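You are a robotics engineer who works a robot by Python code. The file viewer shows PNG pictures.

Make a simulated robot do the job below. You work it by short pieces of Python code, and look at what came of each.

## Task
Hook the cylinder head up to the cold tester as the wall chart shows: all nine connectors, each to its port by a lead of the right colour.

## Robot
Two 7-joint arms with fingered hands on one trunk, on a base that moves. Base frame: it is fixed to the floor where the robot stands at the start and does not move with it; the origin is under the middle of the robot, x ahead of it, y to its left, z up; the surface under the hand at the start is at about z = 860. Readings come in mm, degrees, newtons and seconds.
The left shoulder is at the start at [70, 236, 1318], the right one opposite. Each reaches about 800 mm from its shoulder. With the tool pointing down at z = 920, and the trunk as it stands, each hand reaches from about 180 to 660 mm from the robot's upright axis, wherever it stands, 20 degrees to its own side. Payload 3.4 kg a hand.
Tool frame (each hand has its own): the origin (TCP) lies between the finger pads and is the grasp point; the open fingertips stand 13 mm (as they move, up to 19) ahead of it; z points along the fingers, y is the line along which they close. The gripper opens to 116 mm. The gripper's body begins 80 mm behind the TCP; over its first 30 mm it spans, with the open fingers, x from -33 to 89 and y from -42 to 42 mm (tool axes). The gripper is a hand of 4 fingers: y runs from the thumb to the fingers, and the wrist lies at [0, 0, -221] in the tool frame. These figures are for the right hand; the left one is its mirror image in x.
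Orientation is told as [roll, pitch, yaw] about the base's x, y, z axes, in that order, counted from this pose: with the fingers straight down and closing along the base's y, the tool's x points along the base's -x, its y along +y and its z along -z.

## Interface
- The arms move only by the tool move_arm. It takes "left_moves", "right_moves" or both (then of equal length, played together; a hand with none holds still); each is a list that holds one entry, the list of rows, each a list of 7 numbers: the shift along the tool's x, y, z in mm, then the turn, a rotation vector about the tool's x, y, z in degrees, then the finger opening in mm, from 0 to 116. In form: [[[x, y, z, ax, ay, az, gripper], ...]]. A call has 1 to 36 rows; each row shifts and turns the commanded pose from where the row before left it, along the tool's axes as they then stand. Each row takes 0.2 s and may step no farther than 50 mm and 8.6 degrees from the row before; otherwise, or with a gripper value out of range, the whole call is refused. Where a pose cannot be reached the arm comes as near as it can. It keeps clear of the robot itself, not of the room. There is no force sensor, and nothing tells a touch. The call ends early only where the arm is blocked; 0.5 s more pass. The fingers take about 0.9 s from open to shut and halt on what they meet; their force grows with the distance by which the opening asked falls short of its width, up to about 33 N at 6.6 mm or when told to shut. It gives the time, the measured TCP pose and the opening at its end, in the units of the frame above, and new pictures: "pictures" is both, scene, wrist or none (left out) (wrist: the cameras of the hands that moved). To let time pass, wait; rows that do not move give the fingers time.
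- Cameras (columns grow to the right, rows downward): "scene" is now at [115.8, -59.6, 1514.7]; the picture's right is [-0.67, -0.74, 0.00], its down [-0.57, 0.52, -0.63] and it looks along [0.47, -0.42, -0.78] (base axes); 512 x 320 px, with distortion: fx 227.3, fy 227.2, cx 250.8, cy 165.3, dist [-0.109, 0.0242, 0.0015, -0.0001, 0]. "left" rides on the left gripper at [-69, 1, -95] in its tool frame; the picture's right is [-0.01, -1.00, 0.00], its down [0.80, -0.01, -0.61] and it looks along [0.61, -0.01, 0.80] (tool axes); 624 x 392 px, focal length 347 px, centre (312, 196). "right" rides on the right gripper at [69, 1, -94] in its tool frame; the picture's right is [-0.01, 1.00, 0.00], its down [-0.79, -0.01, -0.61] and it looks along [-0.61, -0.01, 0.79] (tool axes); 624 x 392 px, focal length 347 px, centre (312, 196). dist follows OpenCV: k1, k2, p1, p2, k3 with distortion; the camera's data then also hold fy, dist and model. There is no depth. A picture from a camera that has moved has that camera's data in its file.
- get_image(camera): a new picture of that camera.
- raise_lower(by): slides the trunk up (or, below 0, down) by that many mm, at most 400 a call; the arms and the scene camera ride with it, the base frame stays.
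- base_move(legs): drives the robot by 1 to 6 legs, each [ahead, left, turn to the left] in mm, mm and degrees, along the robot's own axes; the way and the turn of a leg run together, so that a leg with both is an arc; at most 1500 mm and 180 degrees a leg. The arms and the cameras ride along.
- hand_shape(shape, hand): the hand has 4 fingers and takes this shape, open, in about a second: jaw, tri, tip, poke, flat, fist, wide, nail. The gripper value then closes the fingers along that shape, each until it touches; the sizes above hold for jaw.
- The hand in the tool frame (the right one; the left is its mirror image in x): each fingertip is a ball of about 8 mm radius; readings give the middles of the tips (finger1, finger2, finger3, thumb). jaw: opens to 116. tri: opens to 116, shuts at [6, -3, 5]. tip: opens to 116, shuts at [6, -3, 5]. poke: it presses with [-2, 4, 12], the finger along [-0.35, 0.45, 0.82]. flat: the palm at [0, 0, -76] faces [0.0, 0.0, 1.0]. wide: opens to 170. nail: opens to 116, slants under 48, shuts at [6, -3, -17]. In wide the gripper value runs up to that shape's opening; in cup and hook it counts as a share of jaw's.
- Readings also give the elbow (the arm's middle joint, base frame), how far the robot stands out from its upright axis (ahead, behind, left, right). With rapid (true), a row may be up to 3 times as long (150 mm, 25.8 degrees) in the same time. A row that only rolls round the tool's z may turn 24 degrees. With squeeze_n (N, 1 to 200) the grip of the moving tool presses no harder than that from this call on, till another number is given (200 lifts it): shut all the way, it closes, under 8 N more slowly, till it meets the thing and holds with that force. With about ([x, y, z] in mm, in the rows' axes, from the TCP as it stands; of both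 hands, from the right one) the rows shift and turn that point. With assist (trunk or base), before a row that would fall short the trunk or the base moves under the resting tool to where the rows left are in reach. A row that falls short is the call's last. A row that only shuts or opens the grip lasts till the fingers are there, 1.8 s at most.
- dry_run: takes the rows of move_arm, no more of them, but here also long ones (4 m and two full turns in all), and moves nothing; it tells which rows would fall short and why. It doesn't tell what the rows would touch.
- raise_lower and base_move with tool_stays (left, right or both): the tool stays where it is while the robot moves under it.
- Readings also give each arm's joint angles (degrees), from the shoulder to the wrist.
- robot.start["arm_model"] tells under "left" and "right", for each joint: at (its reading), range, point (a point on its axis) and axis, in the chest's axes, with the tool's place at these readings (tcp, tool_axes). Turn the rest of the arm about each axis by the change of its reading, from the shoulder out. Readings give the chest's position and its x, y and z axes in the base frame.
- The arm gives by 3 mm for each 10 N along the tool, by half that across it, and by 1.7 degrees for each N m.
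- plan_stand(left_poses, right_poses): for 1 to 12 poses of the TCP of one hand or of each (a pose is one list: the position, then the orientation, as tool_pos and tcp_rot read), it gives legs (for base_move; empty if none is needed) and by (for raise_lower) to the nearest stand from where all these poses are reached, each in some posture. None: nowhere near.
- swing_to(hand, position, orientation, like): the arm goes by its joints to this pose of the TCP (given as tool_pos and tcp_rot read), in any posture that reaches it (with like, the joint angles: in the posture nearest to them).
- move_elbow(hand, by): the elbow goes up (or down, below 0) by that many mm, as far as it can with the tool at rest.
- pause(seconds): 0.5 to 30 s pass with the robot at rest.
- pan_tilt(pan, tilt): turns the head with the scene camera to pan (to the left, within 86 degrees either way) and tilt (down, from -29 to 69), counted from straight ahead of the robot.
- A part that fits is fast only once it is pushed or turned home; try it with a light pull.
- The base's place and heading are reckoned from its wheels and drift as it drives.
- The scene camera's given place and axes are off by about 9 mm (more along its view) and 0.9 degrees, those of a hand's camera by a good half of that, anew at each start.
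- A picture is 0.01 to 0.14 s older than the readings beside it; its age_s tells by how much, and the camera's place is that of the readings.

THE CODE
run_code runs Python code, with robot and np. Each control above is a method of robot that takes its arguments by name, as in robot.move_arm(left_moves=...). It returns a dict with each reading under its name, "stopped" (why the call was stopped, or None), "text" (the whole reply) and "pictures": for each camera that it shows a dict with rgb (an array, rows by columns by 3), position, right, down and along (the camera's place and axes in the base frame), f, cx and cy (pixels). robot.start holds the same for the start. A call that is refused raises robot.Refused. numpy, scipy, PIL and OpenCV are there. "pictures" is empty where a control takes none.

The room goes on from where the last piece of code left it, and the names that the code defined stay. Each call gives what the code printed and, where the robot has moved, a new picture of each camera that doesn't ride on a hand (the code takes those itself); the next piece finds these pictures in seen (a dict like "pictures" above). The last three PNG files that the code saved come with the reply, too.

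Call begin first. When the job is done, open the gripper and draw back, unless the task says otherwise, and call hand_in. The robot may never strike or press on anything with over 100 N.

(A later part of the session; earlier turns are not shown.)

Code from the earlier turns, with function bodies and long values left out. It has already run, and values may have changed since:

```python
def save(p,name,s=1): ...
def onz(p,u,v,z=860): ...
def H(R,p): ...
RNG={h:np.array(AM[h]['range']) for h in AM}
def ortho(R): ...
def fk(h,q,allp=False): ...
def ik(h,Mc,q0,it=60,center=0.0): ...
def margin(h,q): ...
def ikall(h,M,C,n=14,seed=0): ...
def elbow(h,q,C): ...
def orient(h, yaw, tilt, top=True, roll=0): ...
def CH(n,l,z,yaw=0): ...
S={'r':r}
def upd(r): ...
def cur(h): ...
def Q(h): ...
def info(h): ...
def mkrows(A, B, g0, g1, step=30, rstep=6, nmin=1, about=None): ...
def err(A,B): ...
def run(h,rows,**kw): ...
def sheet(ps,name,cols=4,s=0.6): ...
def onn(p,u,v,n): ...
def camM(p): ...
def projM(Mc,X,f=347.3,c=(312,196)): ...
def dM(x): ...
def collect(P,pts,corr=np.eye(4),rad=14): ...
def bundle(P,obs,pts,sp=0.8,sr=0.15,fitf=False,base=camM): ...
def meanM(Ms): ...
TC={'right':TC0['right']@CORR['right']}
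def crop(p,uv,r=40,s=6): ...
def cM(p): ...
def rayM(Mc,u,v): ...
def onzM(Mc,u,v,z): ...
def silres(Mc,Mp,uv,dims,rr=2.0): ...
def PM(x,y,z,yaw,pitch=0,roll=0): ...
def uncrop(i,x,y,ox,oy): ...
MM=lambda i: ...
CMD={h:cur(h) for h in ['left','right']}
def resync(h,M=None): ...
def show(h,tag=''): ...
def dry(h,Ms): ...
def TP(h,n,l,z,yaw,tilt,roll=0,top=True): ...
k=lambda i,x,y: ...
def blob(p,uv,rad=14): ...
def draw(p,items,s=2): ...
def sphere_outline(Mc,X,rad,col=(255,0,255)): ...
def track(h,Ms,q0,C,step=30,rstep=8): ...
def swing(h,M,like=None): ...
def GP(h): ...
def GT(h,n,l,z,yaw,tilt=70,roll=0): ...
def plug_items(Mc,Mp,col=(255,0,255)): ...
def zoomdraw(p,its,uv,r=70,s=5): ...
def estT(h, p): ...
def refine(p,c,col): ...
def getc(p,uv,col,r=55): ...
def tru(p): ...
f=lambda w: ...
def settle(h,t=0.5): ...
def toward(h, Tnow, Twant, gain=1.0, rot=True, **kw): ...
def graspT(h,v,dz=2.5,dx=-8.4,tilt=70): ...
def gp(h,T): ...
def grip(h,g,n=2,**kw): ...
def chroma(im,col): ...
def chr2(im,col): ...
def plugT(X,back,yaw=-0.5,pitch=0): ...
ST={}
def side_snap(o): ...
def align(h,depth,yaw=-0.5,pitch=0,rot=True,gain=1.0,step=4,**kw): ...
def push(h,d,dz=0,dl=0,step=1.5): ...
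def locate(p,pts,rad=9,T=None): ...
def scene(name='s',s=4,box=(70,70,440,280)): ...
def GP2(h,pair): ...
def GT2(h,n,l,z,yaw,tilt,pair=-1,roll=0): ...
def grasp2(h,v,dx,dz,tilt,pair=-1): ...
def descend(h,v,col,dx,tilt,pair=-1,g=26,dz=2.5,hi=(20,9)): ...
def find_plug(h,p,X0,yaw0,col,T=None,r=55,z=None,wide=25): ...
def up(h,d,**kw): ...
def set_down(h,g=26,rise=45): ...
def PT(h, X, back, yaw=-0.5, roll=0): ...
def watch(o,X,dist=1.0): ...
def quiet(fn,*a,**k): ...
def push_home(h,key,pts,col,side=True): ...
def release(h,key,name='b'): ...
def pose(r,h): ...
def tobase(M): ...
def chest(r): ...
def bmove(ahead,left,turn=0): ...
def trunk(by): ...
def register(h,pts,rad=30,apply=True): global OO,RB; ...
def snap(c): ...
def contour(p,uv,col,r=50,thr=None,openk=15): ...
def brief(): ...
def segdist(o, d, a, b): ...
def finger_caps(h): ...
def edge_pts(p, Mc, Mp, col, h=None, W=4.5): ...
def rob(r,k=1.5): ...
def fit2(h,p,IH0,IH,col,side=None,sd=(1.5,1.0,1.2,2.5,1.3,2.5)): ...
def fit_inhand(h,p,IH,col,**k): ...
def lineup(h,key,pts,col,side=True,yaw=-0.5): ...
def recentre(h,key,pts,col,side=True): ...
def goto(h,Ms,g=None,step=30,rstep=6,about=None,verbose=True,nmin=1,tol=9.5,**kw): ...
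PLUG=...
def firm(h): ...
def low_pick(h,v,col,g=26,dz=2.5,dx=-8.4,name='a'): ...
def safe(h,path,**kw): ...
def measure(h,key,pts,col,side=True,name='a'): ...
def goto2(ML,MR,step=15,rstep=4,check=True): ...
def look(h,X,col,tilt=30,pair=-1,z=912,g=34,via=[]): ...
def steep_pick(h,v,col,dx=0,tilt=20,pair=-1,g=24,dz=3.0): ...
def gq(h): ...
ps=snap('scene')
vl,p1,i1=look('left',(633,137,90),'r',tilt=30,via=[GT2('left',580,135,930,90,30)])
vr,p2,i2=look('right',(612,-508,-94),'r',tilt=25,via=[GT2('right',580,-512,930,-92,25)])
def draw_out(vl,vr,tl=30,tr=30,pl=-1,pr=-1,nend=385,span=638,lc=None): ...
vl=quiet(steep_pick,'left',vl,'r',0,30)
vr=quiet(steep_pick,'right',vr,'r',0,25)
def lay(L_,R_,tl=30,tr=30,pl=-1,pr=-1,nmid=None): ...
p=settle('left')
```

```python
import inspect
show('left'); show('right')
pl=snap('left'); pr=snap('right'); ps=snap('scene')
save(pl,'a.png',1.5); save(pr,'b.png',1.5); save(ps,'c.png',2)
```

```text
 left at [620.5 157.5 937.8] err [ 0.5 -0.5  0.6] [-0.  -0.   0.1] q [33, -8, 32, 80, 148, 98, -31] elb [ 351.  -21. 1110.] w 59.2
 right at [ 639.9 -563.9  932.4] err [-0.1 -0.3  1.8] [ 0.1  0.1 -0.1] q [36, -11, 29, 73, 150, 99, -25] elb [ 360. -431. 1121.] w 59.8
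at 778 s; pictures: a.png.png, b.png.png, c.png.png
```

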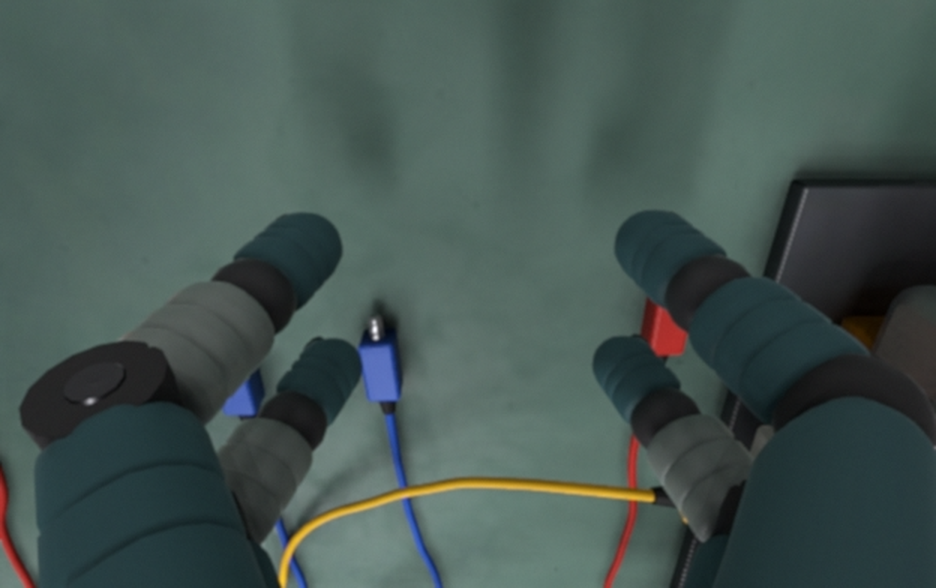

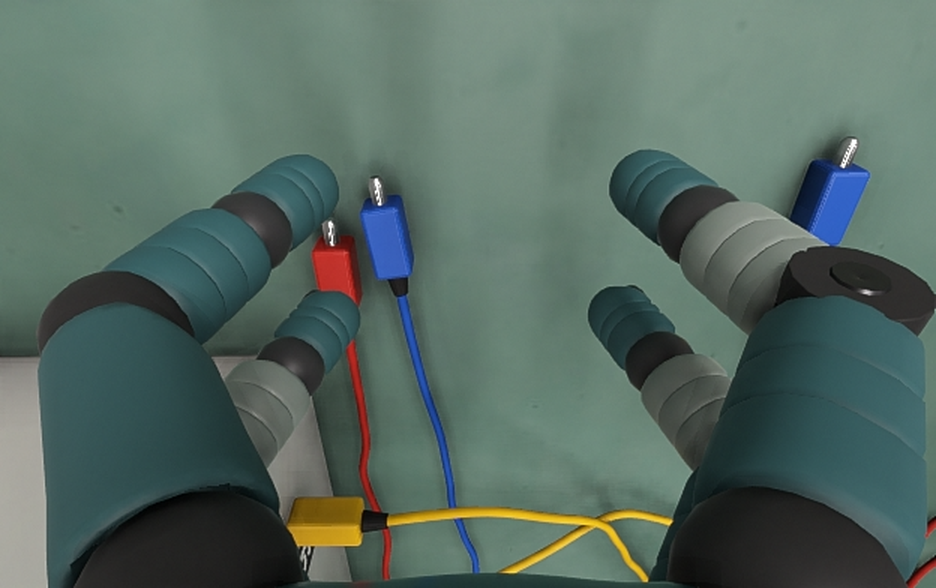

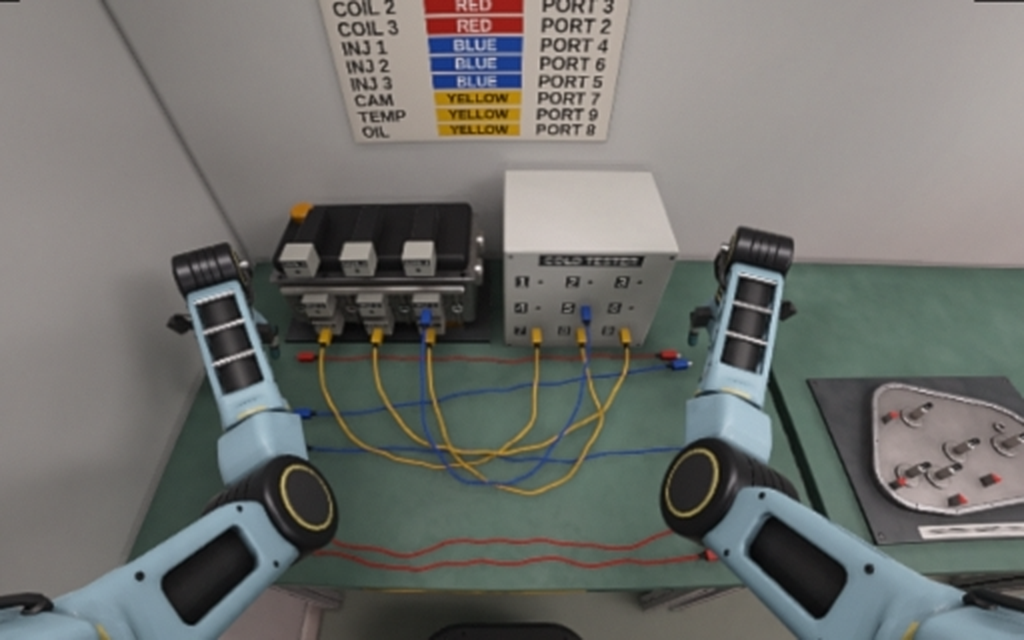

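```python
PS=[]
pl0=settle('left');PS.append(pl0)
for M in [TP('left',620,170,990,60,25),TP('left',610,175,1000,20,50),TP('left',600,160,1020,0,70)]:
    safe('left',[M],g=100);PS.append(settle('left'))
sheet(PS,'a',2,1.25)
```

```text
left at [620.3 169.5 988.4] err [ 0.3 -0.5 -1.6] [ 0.2  0.1 -0.1] q [22, -8, 22, 99, 149, 94, -59] elb [ 310.  -28. 1085.] w 99.9
left hand would fall short: row 4, 5 (row 4: the arm would meet the robot's body; short by 3.0 mm and 7.0 degrees; another posture of the arm reaches the last pose; with assist the robot looks for a place from which the rows are in reach)
Traceback (most recent call last):
  File "code94", line 4, in <module>
    safe('left',[M],g=100);PS.append(settle('left'))
    ~~~~^^^^^^^^^^^^^^^^^^
  File "code79", line 18, in safe
    if 'every' not in t: print(t);raise RuntimeError('not in reach')
                                  ^^^^^^^^^^^^^^^^^^^^^^^^^^^^^^^^^^
RuntimeError: not in reach
at 780 s; pictures: scene
```

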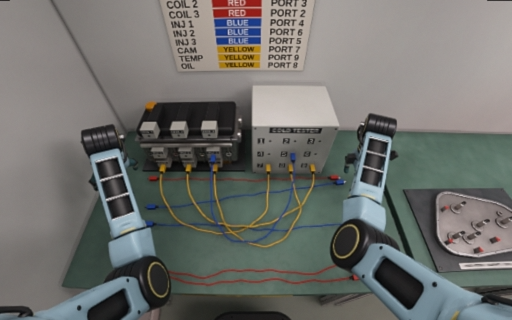

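```python
for M in [TP('left',650,170,1020,40,40),TP('left',660,150,1020,20,55),TP('left',660,170,980,50,20)]:
    try:
        safe('left',[M],g=100);PS.append(settle('left'))
    except RuntimeError as e: print(e)
sheet(PS,'a',2,1.25)
```

```text
left at [ 650.1  169.1 1020.1] err [ 0.1 -0.9  0.1] [-0.1  0.1 -0. ] q [14, -5, 17, 108, 157, 81, -72] elb [ 273.  -13. 1068.] w 99.9
left hand would fall short: row 3 (row 3: the arm would meet the robot's body; short by 7.0 mm and 8.0 degrees; another posture of the arm reaches the last pose; with assist the robot looks for a place from which the rows are in reach)
not in reach
 left at [661.  169.7 980.5] err [ 1.  -0.3  0.5] [0.  0.  0.1] q [31, -8, 28, 86, 151, 92, -70] elb [ 347.  -21. 1107.] w 99.9
at 784 s; pictures: scene, a.png
```

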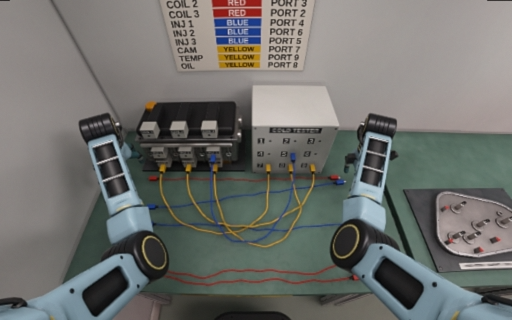

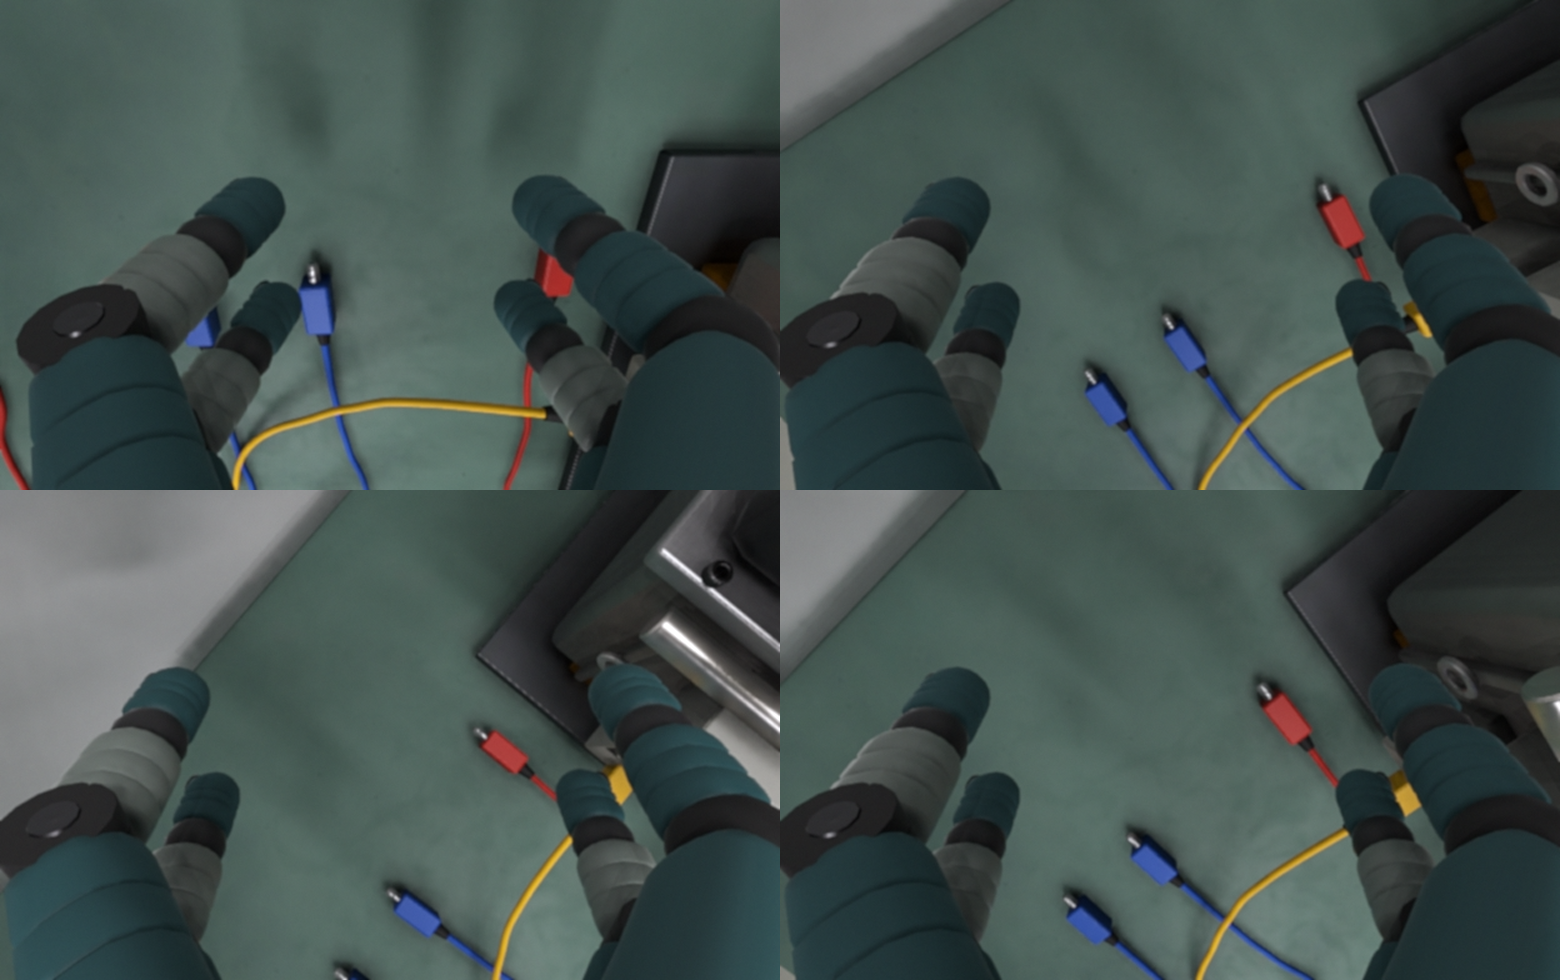

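```python
def tri2(obs):
    A=np.zeros((3,3));b=np.zeros(3)
    for i,(u,v) in obs:
        u=(u-780*(i%2))/1.25;v=(v-490*(i//2))/1.25
        Mc=PS[i]['T']@TC['left']
        o=Mc[:3,3];d=onzM(Mc,u,v,860)-o;d/=np.linalg.norm(d)
        P_=np.eye(3)-np.outer(d,d);A+=P_;b+=P_@o
    return np.linalg.solve(A,b)
print('corner low',tri2([(1,(1463,115)),(2,(555,640)),(3,(1390,600))]))
print('stud',tri2([(1,(1537,183)),(2,(610,662)),(3,(1457,678))]))
print('rail',tri2([(2,(642,632)),(3,(1523,690))]))
print('mat',tri2([(0,(662,152)),(1,(1360,100)),(2,(477,657)),(3,(1285,593))]))
Mc=PS[2]['T']@TC['left']
for z in(980,990,1000,1010,1020,1030): print(z,onzM(Mc,647/1.25,(556-490)/1.25,z),onzM(Mc,642/1.25,(632-490)/1.25,z))
for i in (1,2,3): find_plug('left',PS[i],(695,118.5),90,'r')
```

```text
corner low [761.1 141.9 890.3]
stud [744.6 122.1 944.6]
rail [740.  132.3 986.8]
mat [733.  169.8 861.6]
980 [768.3 146.7 980. ] [744.5 130.2 980. ]
990 [761.  148.5 990. ] [738.6 133.  990. ]
1000 [ 753.7  150.2 1000. ] [ 732.8  135.8 1000. ]
1010 [ 746.3  152.  1010. ] [ 726.9  138.6 1010. ]
1020 [ 739.   153.7 1020. ] [ 721.   141.3 1020. ]
1030 [ 731.6  155.5 1030. ] [ 715.2  144.1 1030. ]
plug [695.23, 117.68, 867.0, 89.58] swell -0.51 med res 0.08 n 108 outl 12
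plug [695.27, 118.35, 867.0, 89.56] swell -0.35 med res 0.06 n 90 outl 4
plug [694.87, 117.92, 867.0, 89.51] swell -0.02 med res 0.11 n 101 outl 20
at 784 s; pictures: none, as the robot has not moved
```

```python
h='left';ST['col']='r'
safe(h,[GT2(h,640,140,960,90,5)],g=64)
safe(h,[GT2(h,668,120,915,90,3)],step=15)
p=settle(h);v,im=find_plug(h,p,(695,118),90,'r')
v=np.array([695.1,118.1,867,89.6]) if abs(v[0]-695)>3 else v
W=lambda z:GT2(h,v[0]+7+8+3-40,v[1]+1,z,90,3)
toward(h,p['T'],W(890),step=8)
p2=settle(h);print(S['r']['left_fingertips'],gp(h,p2['T']))
s=scene('b',4,(90,90,290,230))
sheet([p,p2],'a',2,1.25)
```

```text
left at [641.8 159.1 964.4] err [ 1.8  0.5 -1.2] [-0.2  0.  -0. ] q [43, -10, 41, 74, 143, 100, -36] elb [ 384.  -23. 1142.] w 62.6
 left at [668.8 138.4 919.5] err [ 0.8 -0.4 -0.5] [-0.2  0.2  0.2] q [46, -7, 43, 58, 144, 91, -30] elb [ 396.  -10. 1156.] w 62.6
plug [695.76, 117.06, 867.0, 89.47] swell -0.41 med res 0.08 n 139 outl 14
 left at [673.6 137.6 895.8] err [1.5 0.6 0.6] [-0.2 -0.1 -0.3] q [47, -6, 44, 52, 144, 86, -28] elb [ 397.   -4. 1156.] w 62.6
[[-18.3, 40.5, 5.0], [18.5, 38.5, 4.9], [19.3, -39.3, 5.1], [-19.0, -39.4, 3.5]] [673.8 119.3 889.3]
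at 790 s; pictures: scene, b.png, a.png
```

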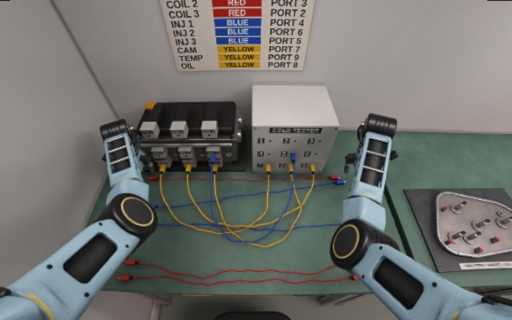

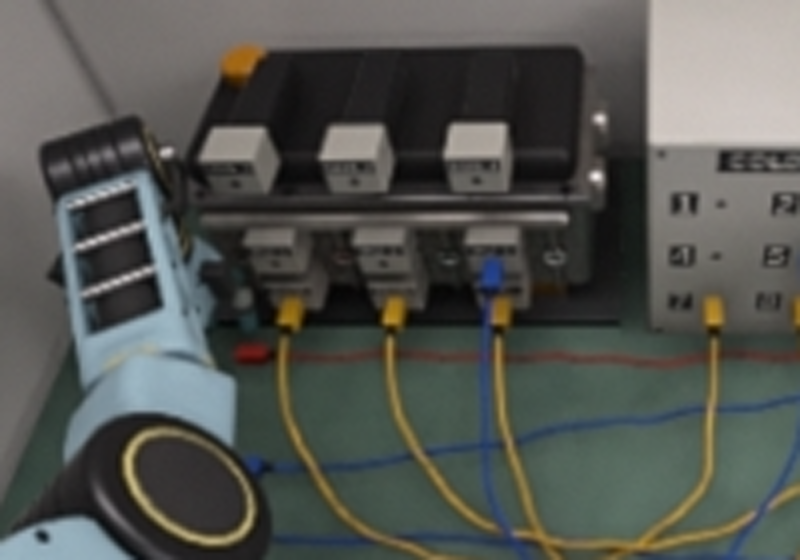

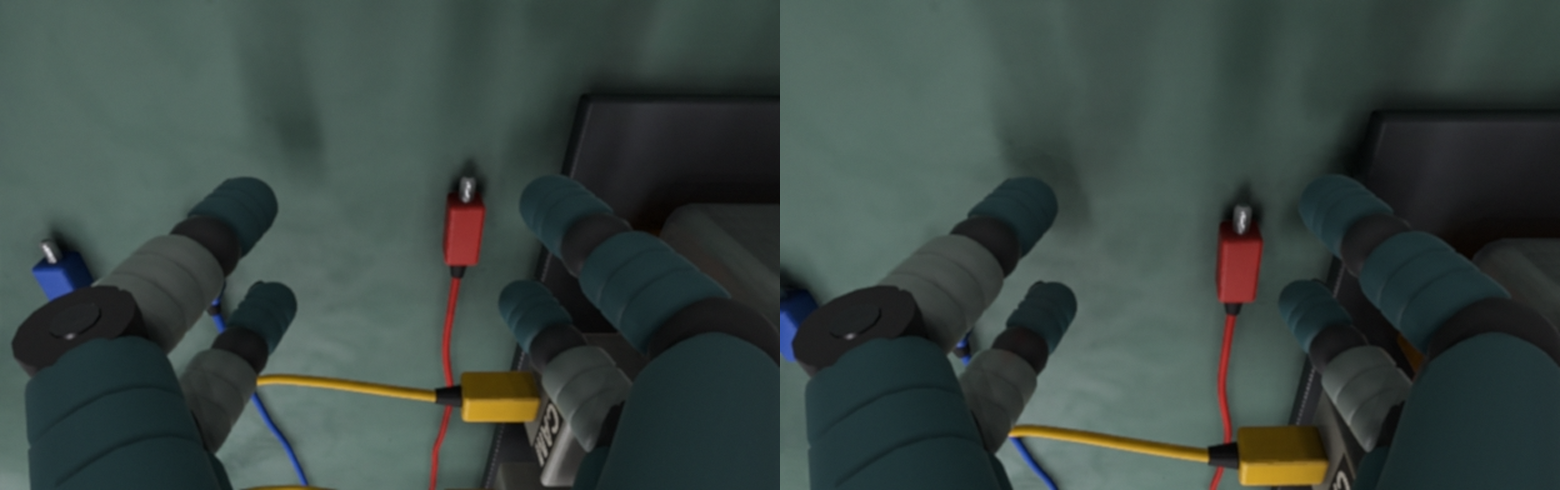

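```python
toward(h,p2['T'],W(870.6),step=5)
p3=settle(h);print(gp(h,p3['T']))
goto(h,H(np.eye(3),[-31,0,0])@CMD[h],step=4)
p4=settle(h)
goto(h,[H(np.eye(3),[4,0,0])@CMD[h],H(np.eye(3),[4,0,35])@CMD[h]],step=8)
p5=settle(h);vl,im=find_plug(h,p5,(667,117),90,'r')
sheet([p3,p4,p5],'a',3,1)
```

```text
left at [674.7 136.6 876.5] err [2.8 0.8 1. ] [ 0.  -0.1 -0.1] q [47, -4, 44, 47, 144, 82, -26] elb [ 394.    1. 1156.] w 62.6
[674.4 118.5 869.5]
 left at [641.7 136.1 875.9] err [0.8 0.4 0.4] [ 0.  -0.2 -0.1] q [40, -10, 45, 62, 144, 86, -32] elb [ 373.  -23. 1129.] w 63.0
 left at [645.3 135.2 908.9] err [ 0.4 -0.6 -1.6] [ 0.1 -0.2 -0.2] q [42, -11, 44, 67, 143, 92, -33] elb [ 380.  -32. 1139.] w 63.0
plug [665.58, 116.0, 867.0, 103.55] swell -0.04 med res 0.07 n 127 outl 12
at 796 s; pictures: scene, a.png
```

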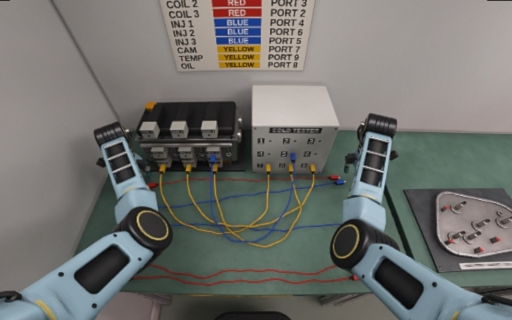

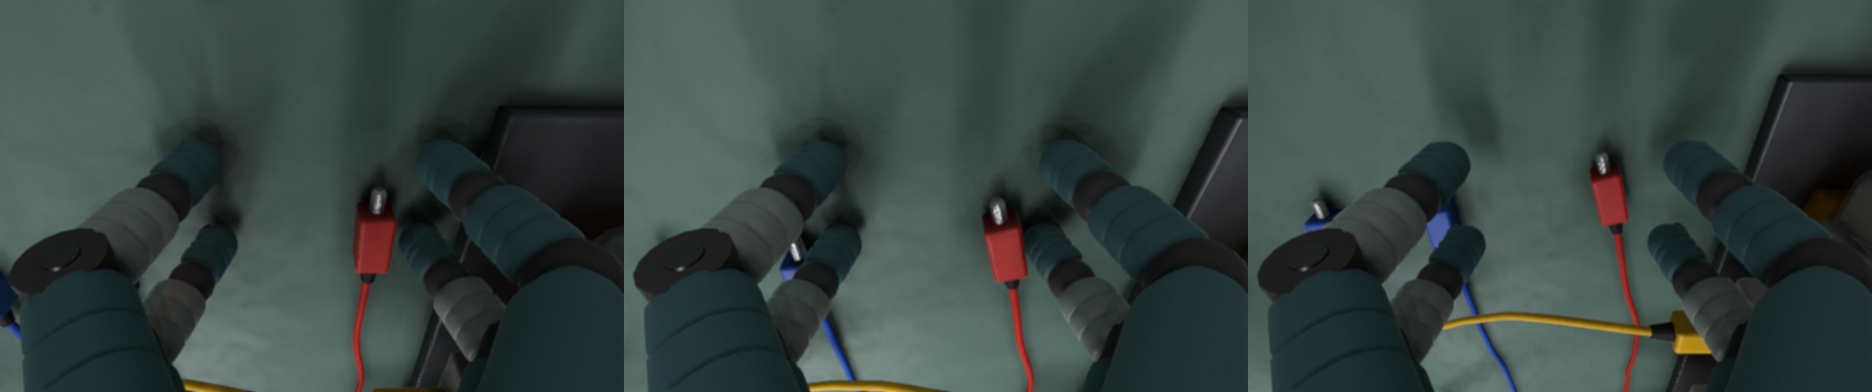

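```python
safe(h,[grasp2(h,vl,3,40,5)],g=30)
vl=quiet(steep_pick,h,vl,'r',3,5,-1,24);print(S['log'][-700:])
goto(h,[GT2(h,vl[0],vl[1]+3,875,vl[3],5),GT2(h,vl[0],vl[1]+3+27,876,95,5)],step=5)
pL=settle(h);pR=settle('right')
vr1,im1=find_plug('right',pR,(690,-505),-90,'r');vb1,im2=find_plug('right',pR,(670,-541),-84,'b')
sheet([pL,pR],'a',2,1.25)
```

```text
left at [660.5 137.  912.5] err [-0.   0.1 -0.1] [-0.1  0.1 -0.2] q [46, -10, 46, 60, 139, 89, -18] elb [ 395.  -23. 1153.] w 25.8
plug [665.77, 114.81, 867.0, 103.64] swell -0.04 med res 0.08 n 134 outl 16
plug [666.27, 114.99, 867.0, 103.73] swell -0.07 med res 0.07 n 141 outl 16
plug [666.21, 115.02, 867.0, 103.61] swell -0.1 med res 0.07 n 154 outl 16
left over [1.  1.1 0.3]
plug [665.87, 115.26, 867.0, 103.94] swell -0.06 med res 0.07 n 143 outl 16
left over [ 0.8 -0.5 -1.1]
 left at [659.7 136.2 876.5] err [-0.4  0.8  0.7] [ 0.  -0.2  0.2] q [45, -8, 47, 53, 139, 83, -15] elb [ 392.  -19. 1151.] w 23.6
grip 17 16.1 [[-18.8, 15.5, 5.3], [18.7, 16.2, 4.6], [19.2, -16.2, 4.2], [-19.7, -16.1, 4.6]]
grip 7 12.2 [[-19.6, 3.2, -0.4], [18.7, 12.4, 3.3], [18.7, -12.2, 3.4], [-18.7, -7.4, 1.1]]

 left at [663.2 163.6 881.4] err [-1.  -0.2 -0.2] [-0.2 -0.1 -0. ] q [47, -4, 47, 50, 141, 83, -25] elb [ 396.    1. 1153.] w 12.2
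plug [698.42, -495.08, 867.0, -2.21] swell 0.03 med res 0.09 n 31 outl 0
plug [670.23, -540.93, 867.0, -84.08] swell -0.09 med res 0.04 n 132 outl 13
at 813 s; pictures: scene, a.png
```

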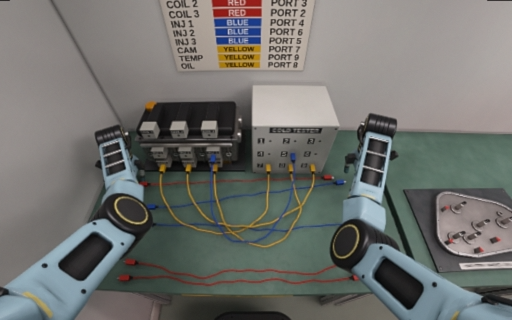

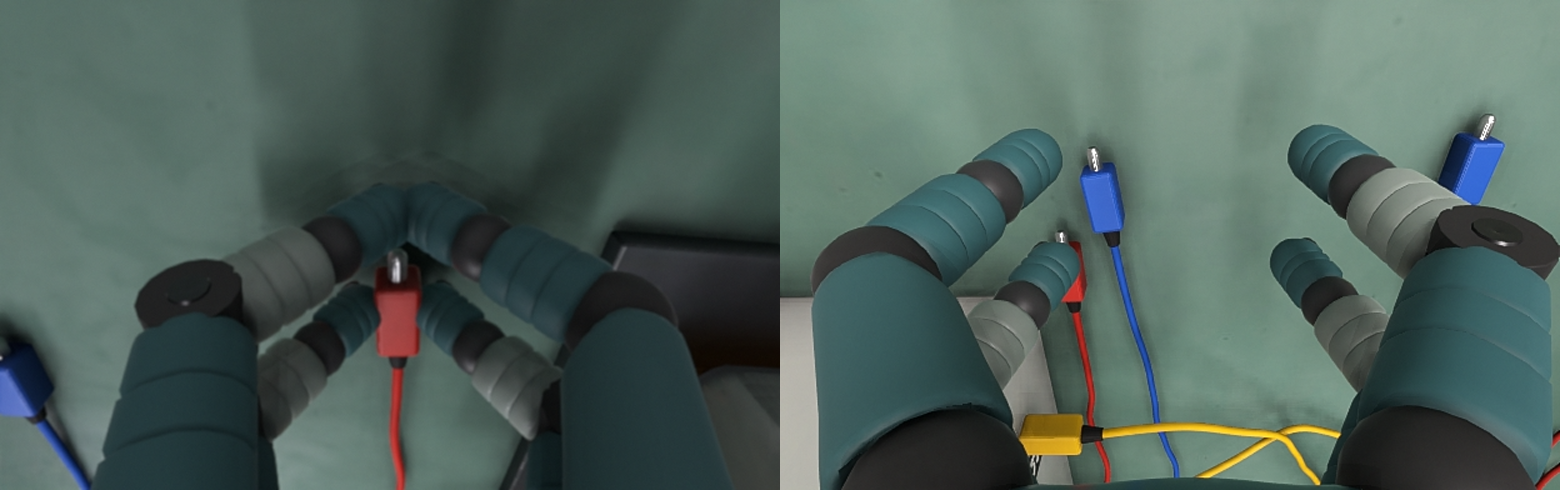

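```python
h='right'
v,p,im=look(h,(670.2,-541,-84),'b',tilt=8,z=910,g=30)
v=quiet(steep_pick,h,v,'b',3,8,-1,24);print(S['log'][-400:])
goto(h,[GT2(h,v[0],v[1]-2,878,v[3],8),GT2(h,574,-544,878,-90,8)],step=10)
quiet(set_down,h,26,40)
p=settle(h);vb1R,im=find_plug(h,p,(574,-541),-90,'b')
safe(h,[GT2(h,668,-503,915,-90,3)],g=64,step=15)
p2=settle(h);vr,im=find_plug(h,p2,(690,-499),-90,'r')
sheet([p,p2],'a',2,1.25)
```

```text
right at [ 672.1 -560.1  917.8] err [ 0.  -0.9  1.2] [-0.1 -0.1 -0.1] q [40, -9, 27, 61, 150, 92, -25] elb [ 375. -443. 1135.] w 24.2
plug [670.46, -541.18, 867.0, -83.99] swell -0.03 med res 0.05 n 137 outl 14
7.0, -84.07] swell -0.12 med res 0.03 n 156 outl 17
left over [-0.1  0.4 -0.4]
 right at [ 673.9 -562.4  878.4] err [ 0.9 -0.9  2.8] [-0.   0.3 -0.2] q [42, -7, 30, 51, 148, 84, -24] elb [ 378. -451. 1139.] w 23.0
grip 17 15.8 [[18.5, 15.6, 5.3], [-19.2, 17.0, 5.1], [-18.6, -16.7, 4.9], [19.1, -16.4, 5.7]]
grip 7 12.0 [[17.9, 2.6, -0.5], [-18.9, 12.0, 4.4], [-18.9, -12.7, 3.6], [18.9, -6.0, 1.7]]

 right at [ 573.6 -563.5  885.6] err [-0.4 -1.2  1. ] [-0.1  0.  -0. ] q [18, -11, 22, 88, 156, 97, -23] elb [ 286. -426. 1079.] w 11.9
plug [573.4, -542.43, 867.0, -93.97] swell -0.04 med res 0.04 n 134 outl 14
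 right at [ 668.3 -525.2  920.1] err [ 0.3 -3.4  0.1] [-0.2  0.3 -0. ] q [40, -12, 28, 63, 150, 95, -19] elb [ 373. -426. 1140.] w 63.7
plug [691.43, -501.73, 867.0, -89.46] swell -0.25 med res 0.05 n 132 outl 13
at 838 s; pictures: scene, a.png
```

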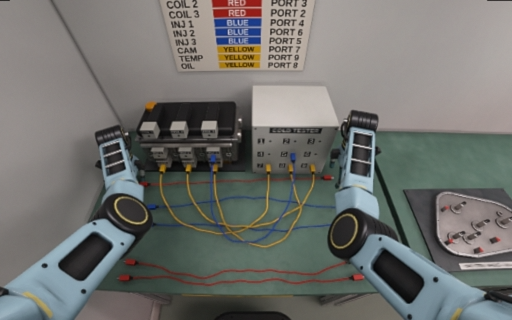

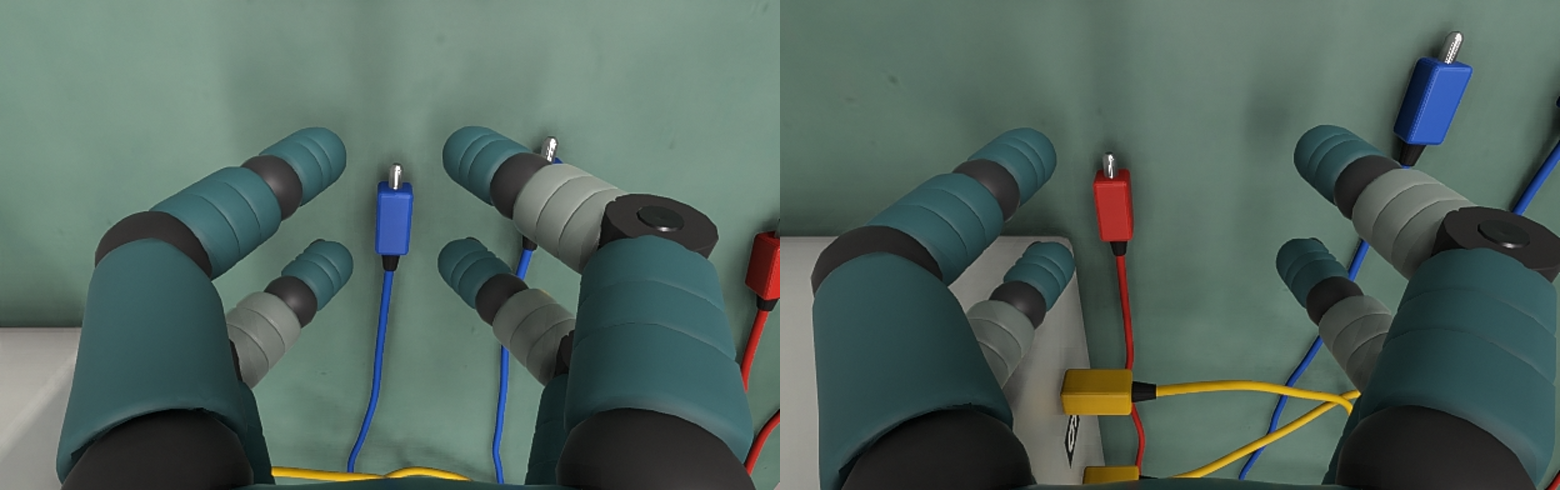

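```python
goto('left',H(np.eye(3),[0,-5,0])@CMD['left'],step=4,verbose=False)
W=lambda z:GT2(h,vr[0]+7+8+3-40,vr[1]-1,z,-90,3)
toward(h,p2['T'],W(890),step=8,verbose=False);p2=settle(h)
toward(h,p2['T'],W(871.0),step=5,verbose=False)
p3=settle(h);print(gp(h,p3['T']))
goto(h,H(np.eye(3),[-31,0,0])@CMD[h],step=4)
goto(h,[H(np.eye(3),[4,0,0])@CMD[h],H(np.eye(3),[4,0,35])@CMD[h]],step=8)
p5=settle(h);vr,im=find_plug(h,p5,(663,-501),-95,'r')
safe(h,[grasp2(h,vr,3,40,5)],g=30)
vr=quiet(steep_pick,h,vr,'r',3,5,-1,24);print(S['log'][-400:])
sheet([p3,p5,S['pkright'][1]],'a',3,1);print(vl,vr)
```

```text
[ 669.1 -502.4  870.1]
 right at [ 637.8 -522.1  876.9] err [-0.4 -2.9  1.4] [ 0.1  0.3 -0.1] q [33, -14, 30, 67, 150, 90, -21] elb [ 346. -416. 1119.] w 63.8
 right at [ 640.3 -520.1  911.2] err [-1.9 -0.9  0.7] [-0.1  0.3 -0.1] q [35, -16, 29, 72, 149, 96, -22] elb [ 353. -408. 1123.] w 63.8
plug [663.98, -502.75, 867.0, -102.91] swell -0.09 med res 0.04 n 138 outl 15
 right at [ 658.9 -523.6  913.2] err [-0.2  0.2  0.6] [0.  0.2 0.3] q [40, -15, 31, 64, 145, 94, -8] elb [ 368. -415. 1139.] w 26.8
6] elb [ 368. -422. 1134.] w 24.8
grip 17 16.9 [[19.5, 16.5, 3.8], [-18.6, 18.2, 5.6], [-18.7, -16.3, 4.8], [19.6, -15.9, 3.9]]
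grip 7 7.0 [[20.0, 9.8, 5.6], [-18.5, 13.4, 5.3], [-18.9, -13.0, 5.2], [19.2, -11.8, 5.2]]
grip 4 3.3 [[19.2, 9.6, 4.7], [-19.9, 12.5, 6.1], [-18.9, -13.0, 5.6], [18.6, -10.4, 4.5]]
grip 1 0.4 [[19.6, 6.5, 4.4], [-19.0, 11.6, 5.4], [-19.1, -11.6, 5.0], [18.9, -3.0, 2.5]]

[665.9 115.3 867.  103.9] [ 664.3 -503.7  867.  -102.9]
at 859 s; pictures: scene, a.png
```

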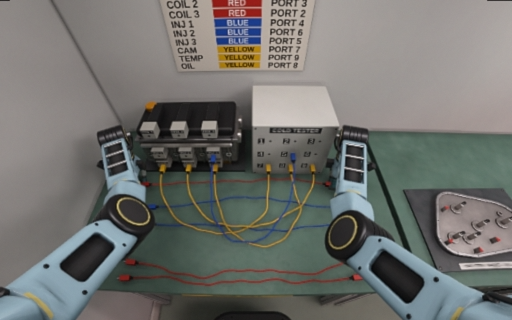

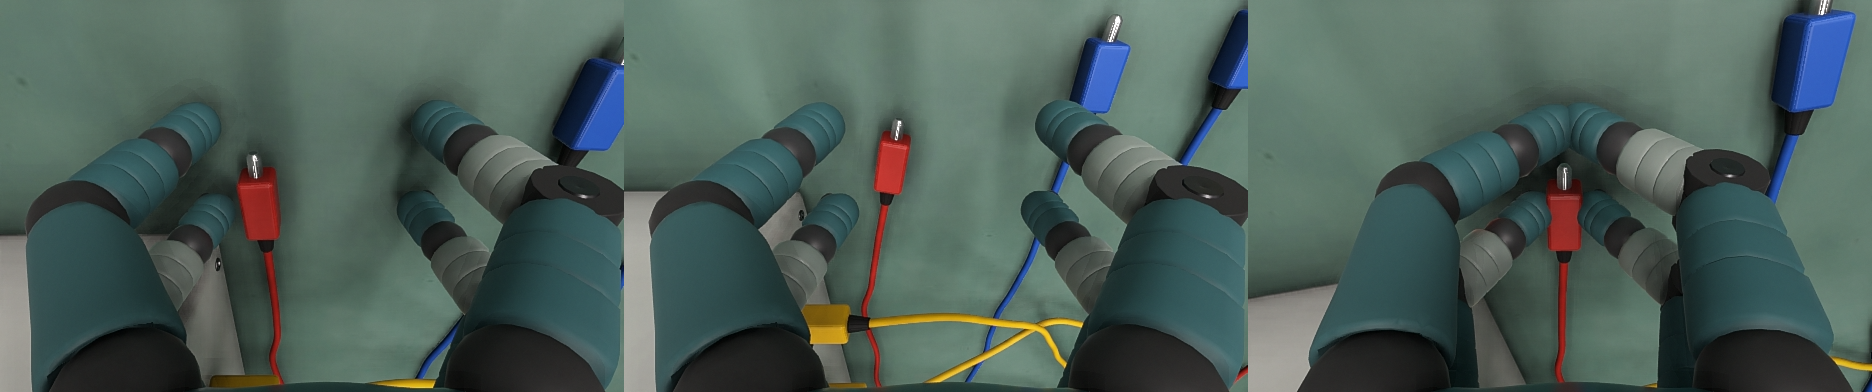

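```python
print(RNG['left'].tolist())
vl2=np.array([664,140,867,95.]);vr2=np.array([663.6,-506.6,867,-97.])
draw_out(vl2,vr2,10,10,-1,-1,nend=385,span=643,lc=-195)
```

```text
[[-66.0, 170.0], [-23.0, 147.0], [-147.0, 147.0], [2.0, 144.0], [-164.0, 164.0], [-115.0, 115.0], [-172.0, 172.0]]
 left at [584.9 143.5 949. ] err [ 0.5 -1.  -0.2] [-0.1 -0.3 -0.2] q [28, -15, 33, 93, 144, 102, -36] elb [ 327.  -50. 1101.] w 12.2
 right at [ 583.  -537.2  951.1] err [-1.4 -2.7  1.9] [-0.1  0.3 -0.2] q [20, -11, 14, 94, 154, 108, -20] elb [ 299. -425. 1085.] w 0.5
chest [   6.3 -229.2 1327.1] yaw -0.6
chest [ -80.9 -229.3 1327.1] yaw -0.7
[389.9 126.7 941.3] [ 387.4 -517.6  943.1]
at 868 s; pictures: scene, b.png
```

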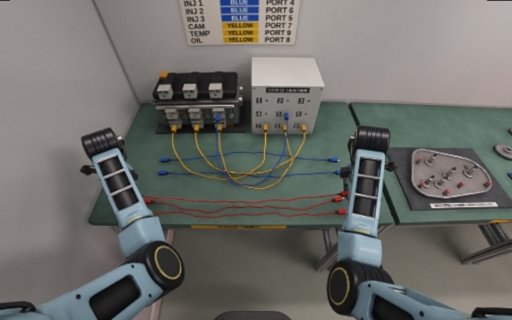

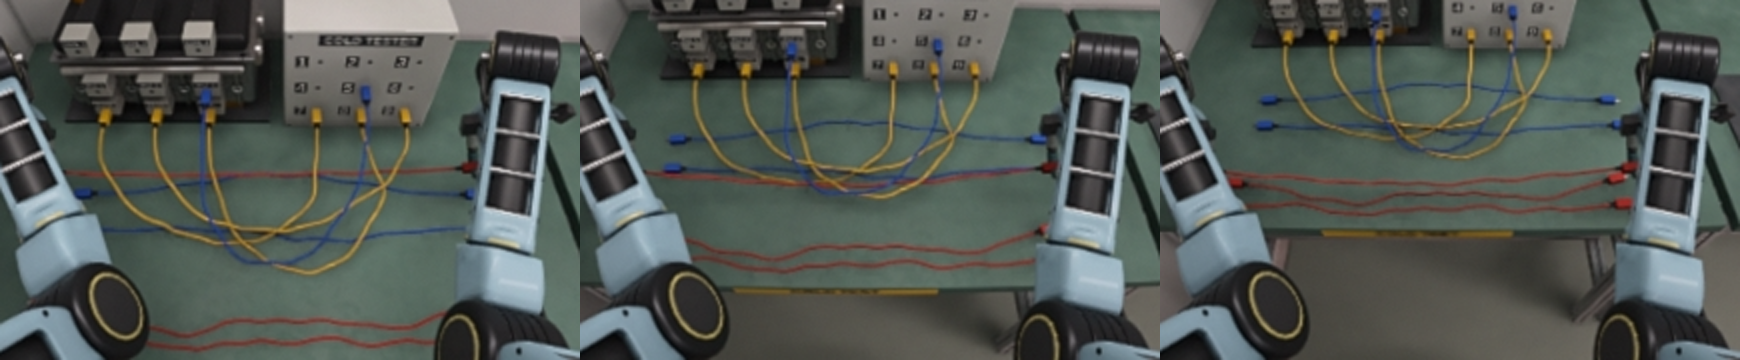

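```python
ST['col']='r'
out=lay((452,122,80),(452,-518,-80),10,10,-1,-1,nmid=408)
LEAD={'r1':out}
s=scene('a',4,(70,70,440,250))
```

```text
left at [457.5 139.6 882. ] err [ 2.4 -0.2 -1.2] [-0.  -0.1  0.1] q [36, -8, 34, 64, 147, 86, -35] elb [ 167.  -17. 1120.] w 12.2
 right at [ 455.5 -537.9  882.8] err [ 0.3 -2.1 -0.4] [-0.1  0.2  0. ] q [32, -10, 20, 66, 152, 89, -25] elb [ 149. -431. 1109.] w 0.5
 left at [453.9 138.5 928.4] err [ 1.1 -0.1 -1.3] [-0.  -0.2  0. ] q [36, -10, 32, 73, 147, 94, -38] elb [ 170.  -26. 1120.] w 25.3
 right at [ 454.8 -536.2  927.1] err [-0.6 -1.1 -1.3] [-0.1  0.1  0.1] q [33, -11, 20, 73, 151, 96, -28] elb [ 153. -424. 1117.] w 26.0
plug [449.7, 119.71, 867.0, 82.75] swell -0.03 med res 0.06 n 138 outl 17
plug [451.26, -515.4, 867.0, -79.93] swell -0.04 med res 0.05 n 132 outl 12
at 878 s; pictures: scene, a.png
```

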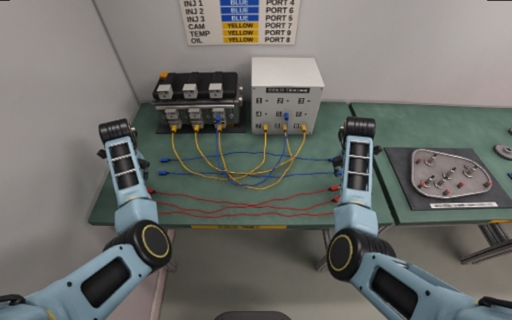

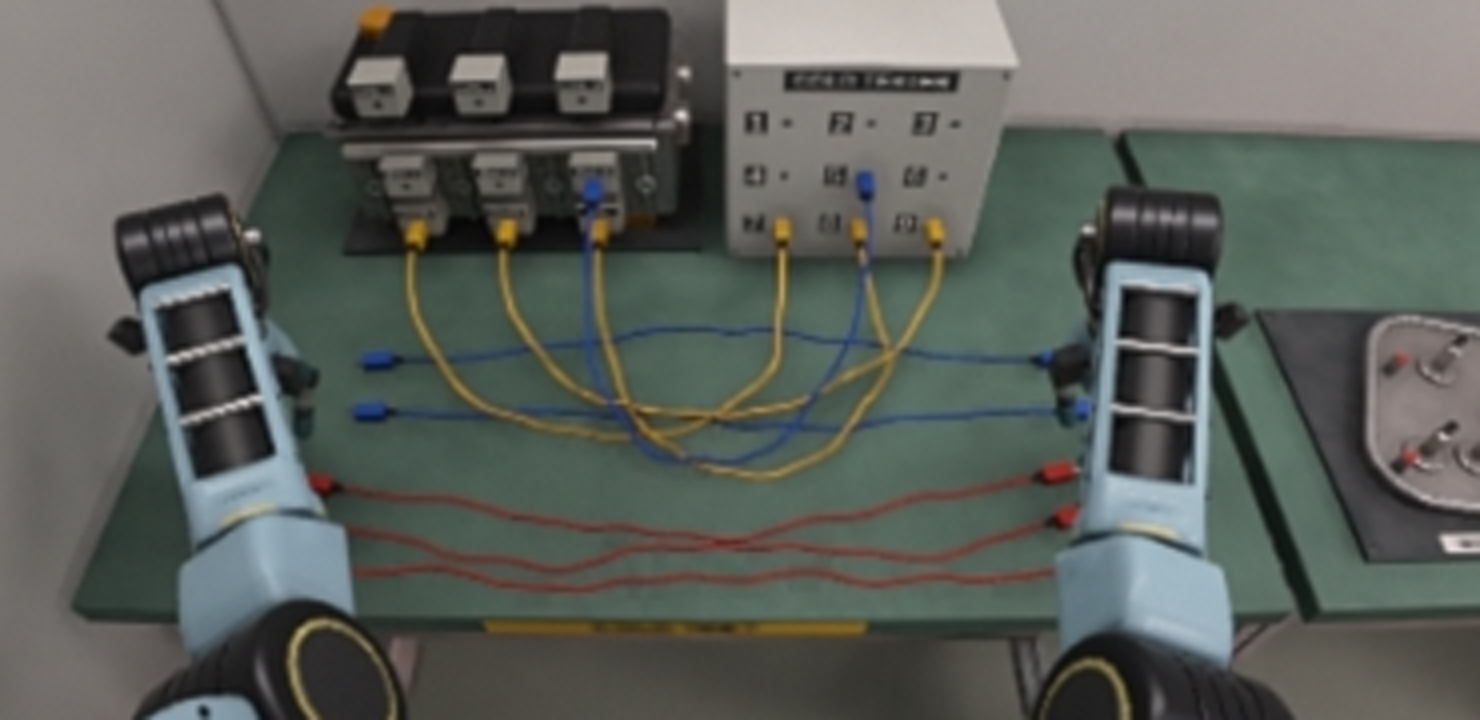

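```python
bmove(95,0);ST['col']='b'
vl,p,im=look('left',(520,90,90),'b',tilt=20,z=915,g=30,via=[GT2('left',520,100,935,90,20)])
vr,p2,im2=look('right',(520,-555,-90),'b',tilt=20,z=915,g=30,via=[GT2('right',520,-550,935,-90,20)])
vl=quiet(steep_pick,'left',vl,'b',0,20,-1,24);print(S['log'][-200:])
vr=quiet(steep_pick,'right',vr,'b',0,20,-1,24);print(S['log'][-200:])
sheet([S['pkleft'][1],S['pkright'][1]],'a',2,1);print(vl,vr)
```

```text
chest [  12.9 -228.4 1327.1] yaw -0.4
 left at [520.2 107.4 925.4] err [0.2 0.9 0.1] [ 0.1 -0.3 -0. ] q [26, -13, 19, 81, 141, 95, -19] elb [ 220.  -46. 1097.] w 29.2
plug [525.36, 89.71, 867.0, 90.23] swell -0.06 med res 0.06 n 147 outl 19
 right at [ 518.5 -571.7  924.8] err [-1.5 -0.2 -0.5] [-0.2  0.3 -0. ] q [27, -12, 18, 79, 142, 96, -19] elb [ 225. -423. 1098.] w 29.8
plug [516.13, -554.11, 867.0, -91.82] swell -0.06 med res 0.05 n 143 outl 10
1099.] w 23.6
grip 17 15.8 [[-19.7, 16.4, 4.4], [19.0, 15.8, 5.5], [19.0, -15.5, 4.4], [-19.0, -16.3, 5.1]]
grip 7 12.8 [[-18.7, 3.4, -0.2], [19.5, 10.7, 2.3], [18.6, -11.9, 3.7], [-18.8, -5.9, 1.4]]

. 1094.] w 24.3
grip 17 16.9 [[19.0, 15.7, 4.6], [-19.1, 17.3, 5.8], [-18.6, -17.0, 5.8], [19.5, -17.4, 3.8]]
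grip 7 9.5 [[18.9, 3.7, 0.6], [-19.1, 11.3, 3.3], [-20.0, -13.3, 4.3], [19.3, -6.2, 1.9]]

[524.8  89.1 867.   90.3] [ 515.  -553.8  867.   -91.8]
at 906 s; pictures: scene, a.png
```

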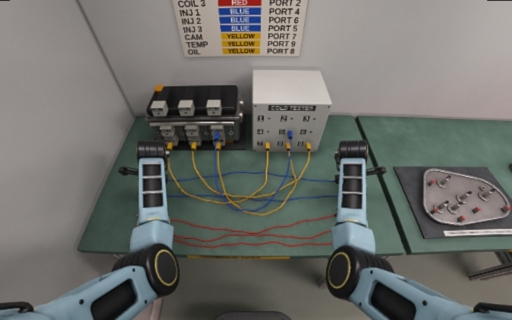

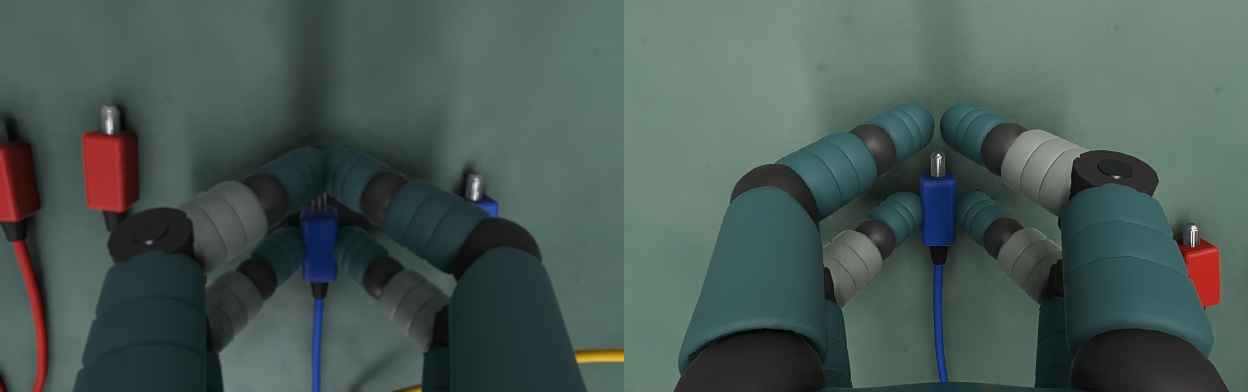

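```python
draw_out(vl,vr,20,20,-1,-1,nend=385,span=638,lc=-205)
s=scene('a',4,(70,70,440,250))
```

```text
left at [478.8 132.1 950.4] err [-0.9  1.6 -1.9] [-0.1  0.  -0. ] q [20, -11, 19, 95, 144, 102, -26] elb [ 199.  -38. 1084.] w 12.8
 right at [ 477.8 -541.   952.9] err [-1.9 -0.5  0.6] [-0.   0.1  0.1] q [18, -11, 8, 95, 146, 106, -17] elb [ 186. -421. 1078.] w 7.7
chest [ -40.5 -228.1 1327.4] yaw -0.5
chest [ -83.2 -227.2 1326.6] yaw -0.5
[385.6 117.2 940.2] [ 384.7 -522.9  941.1]
at 914 s; pictures: scene, b.png, a.png
```

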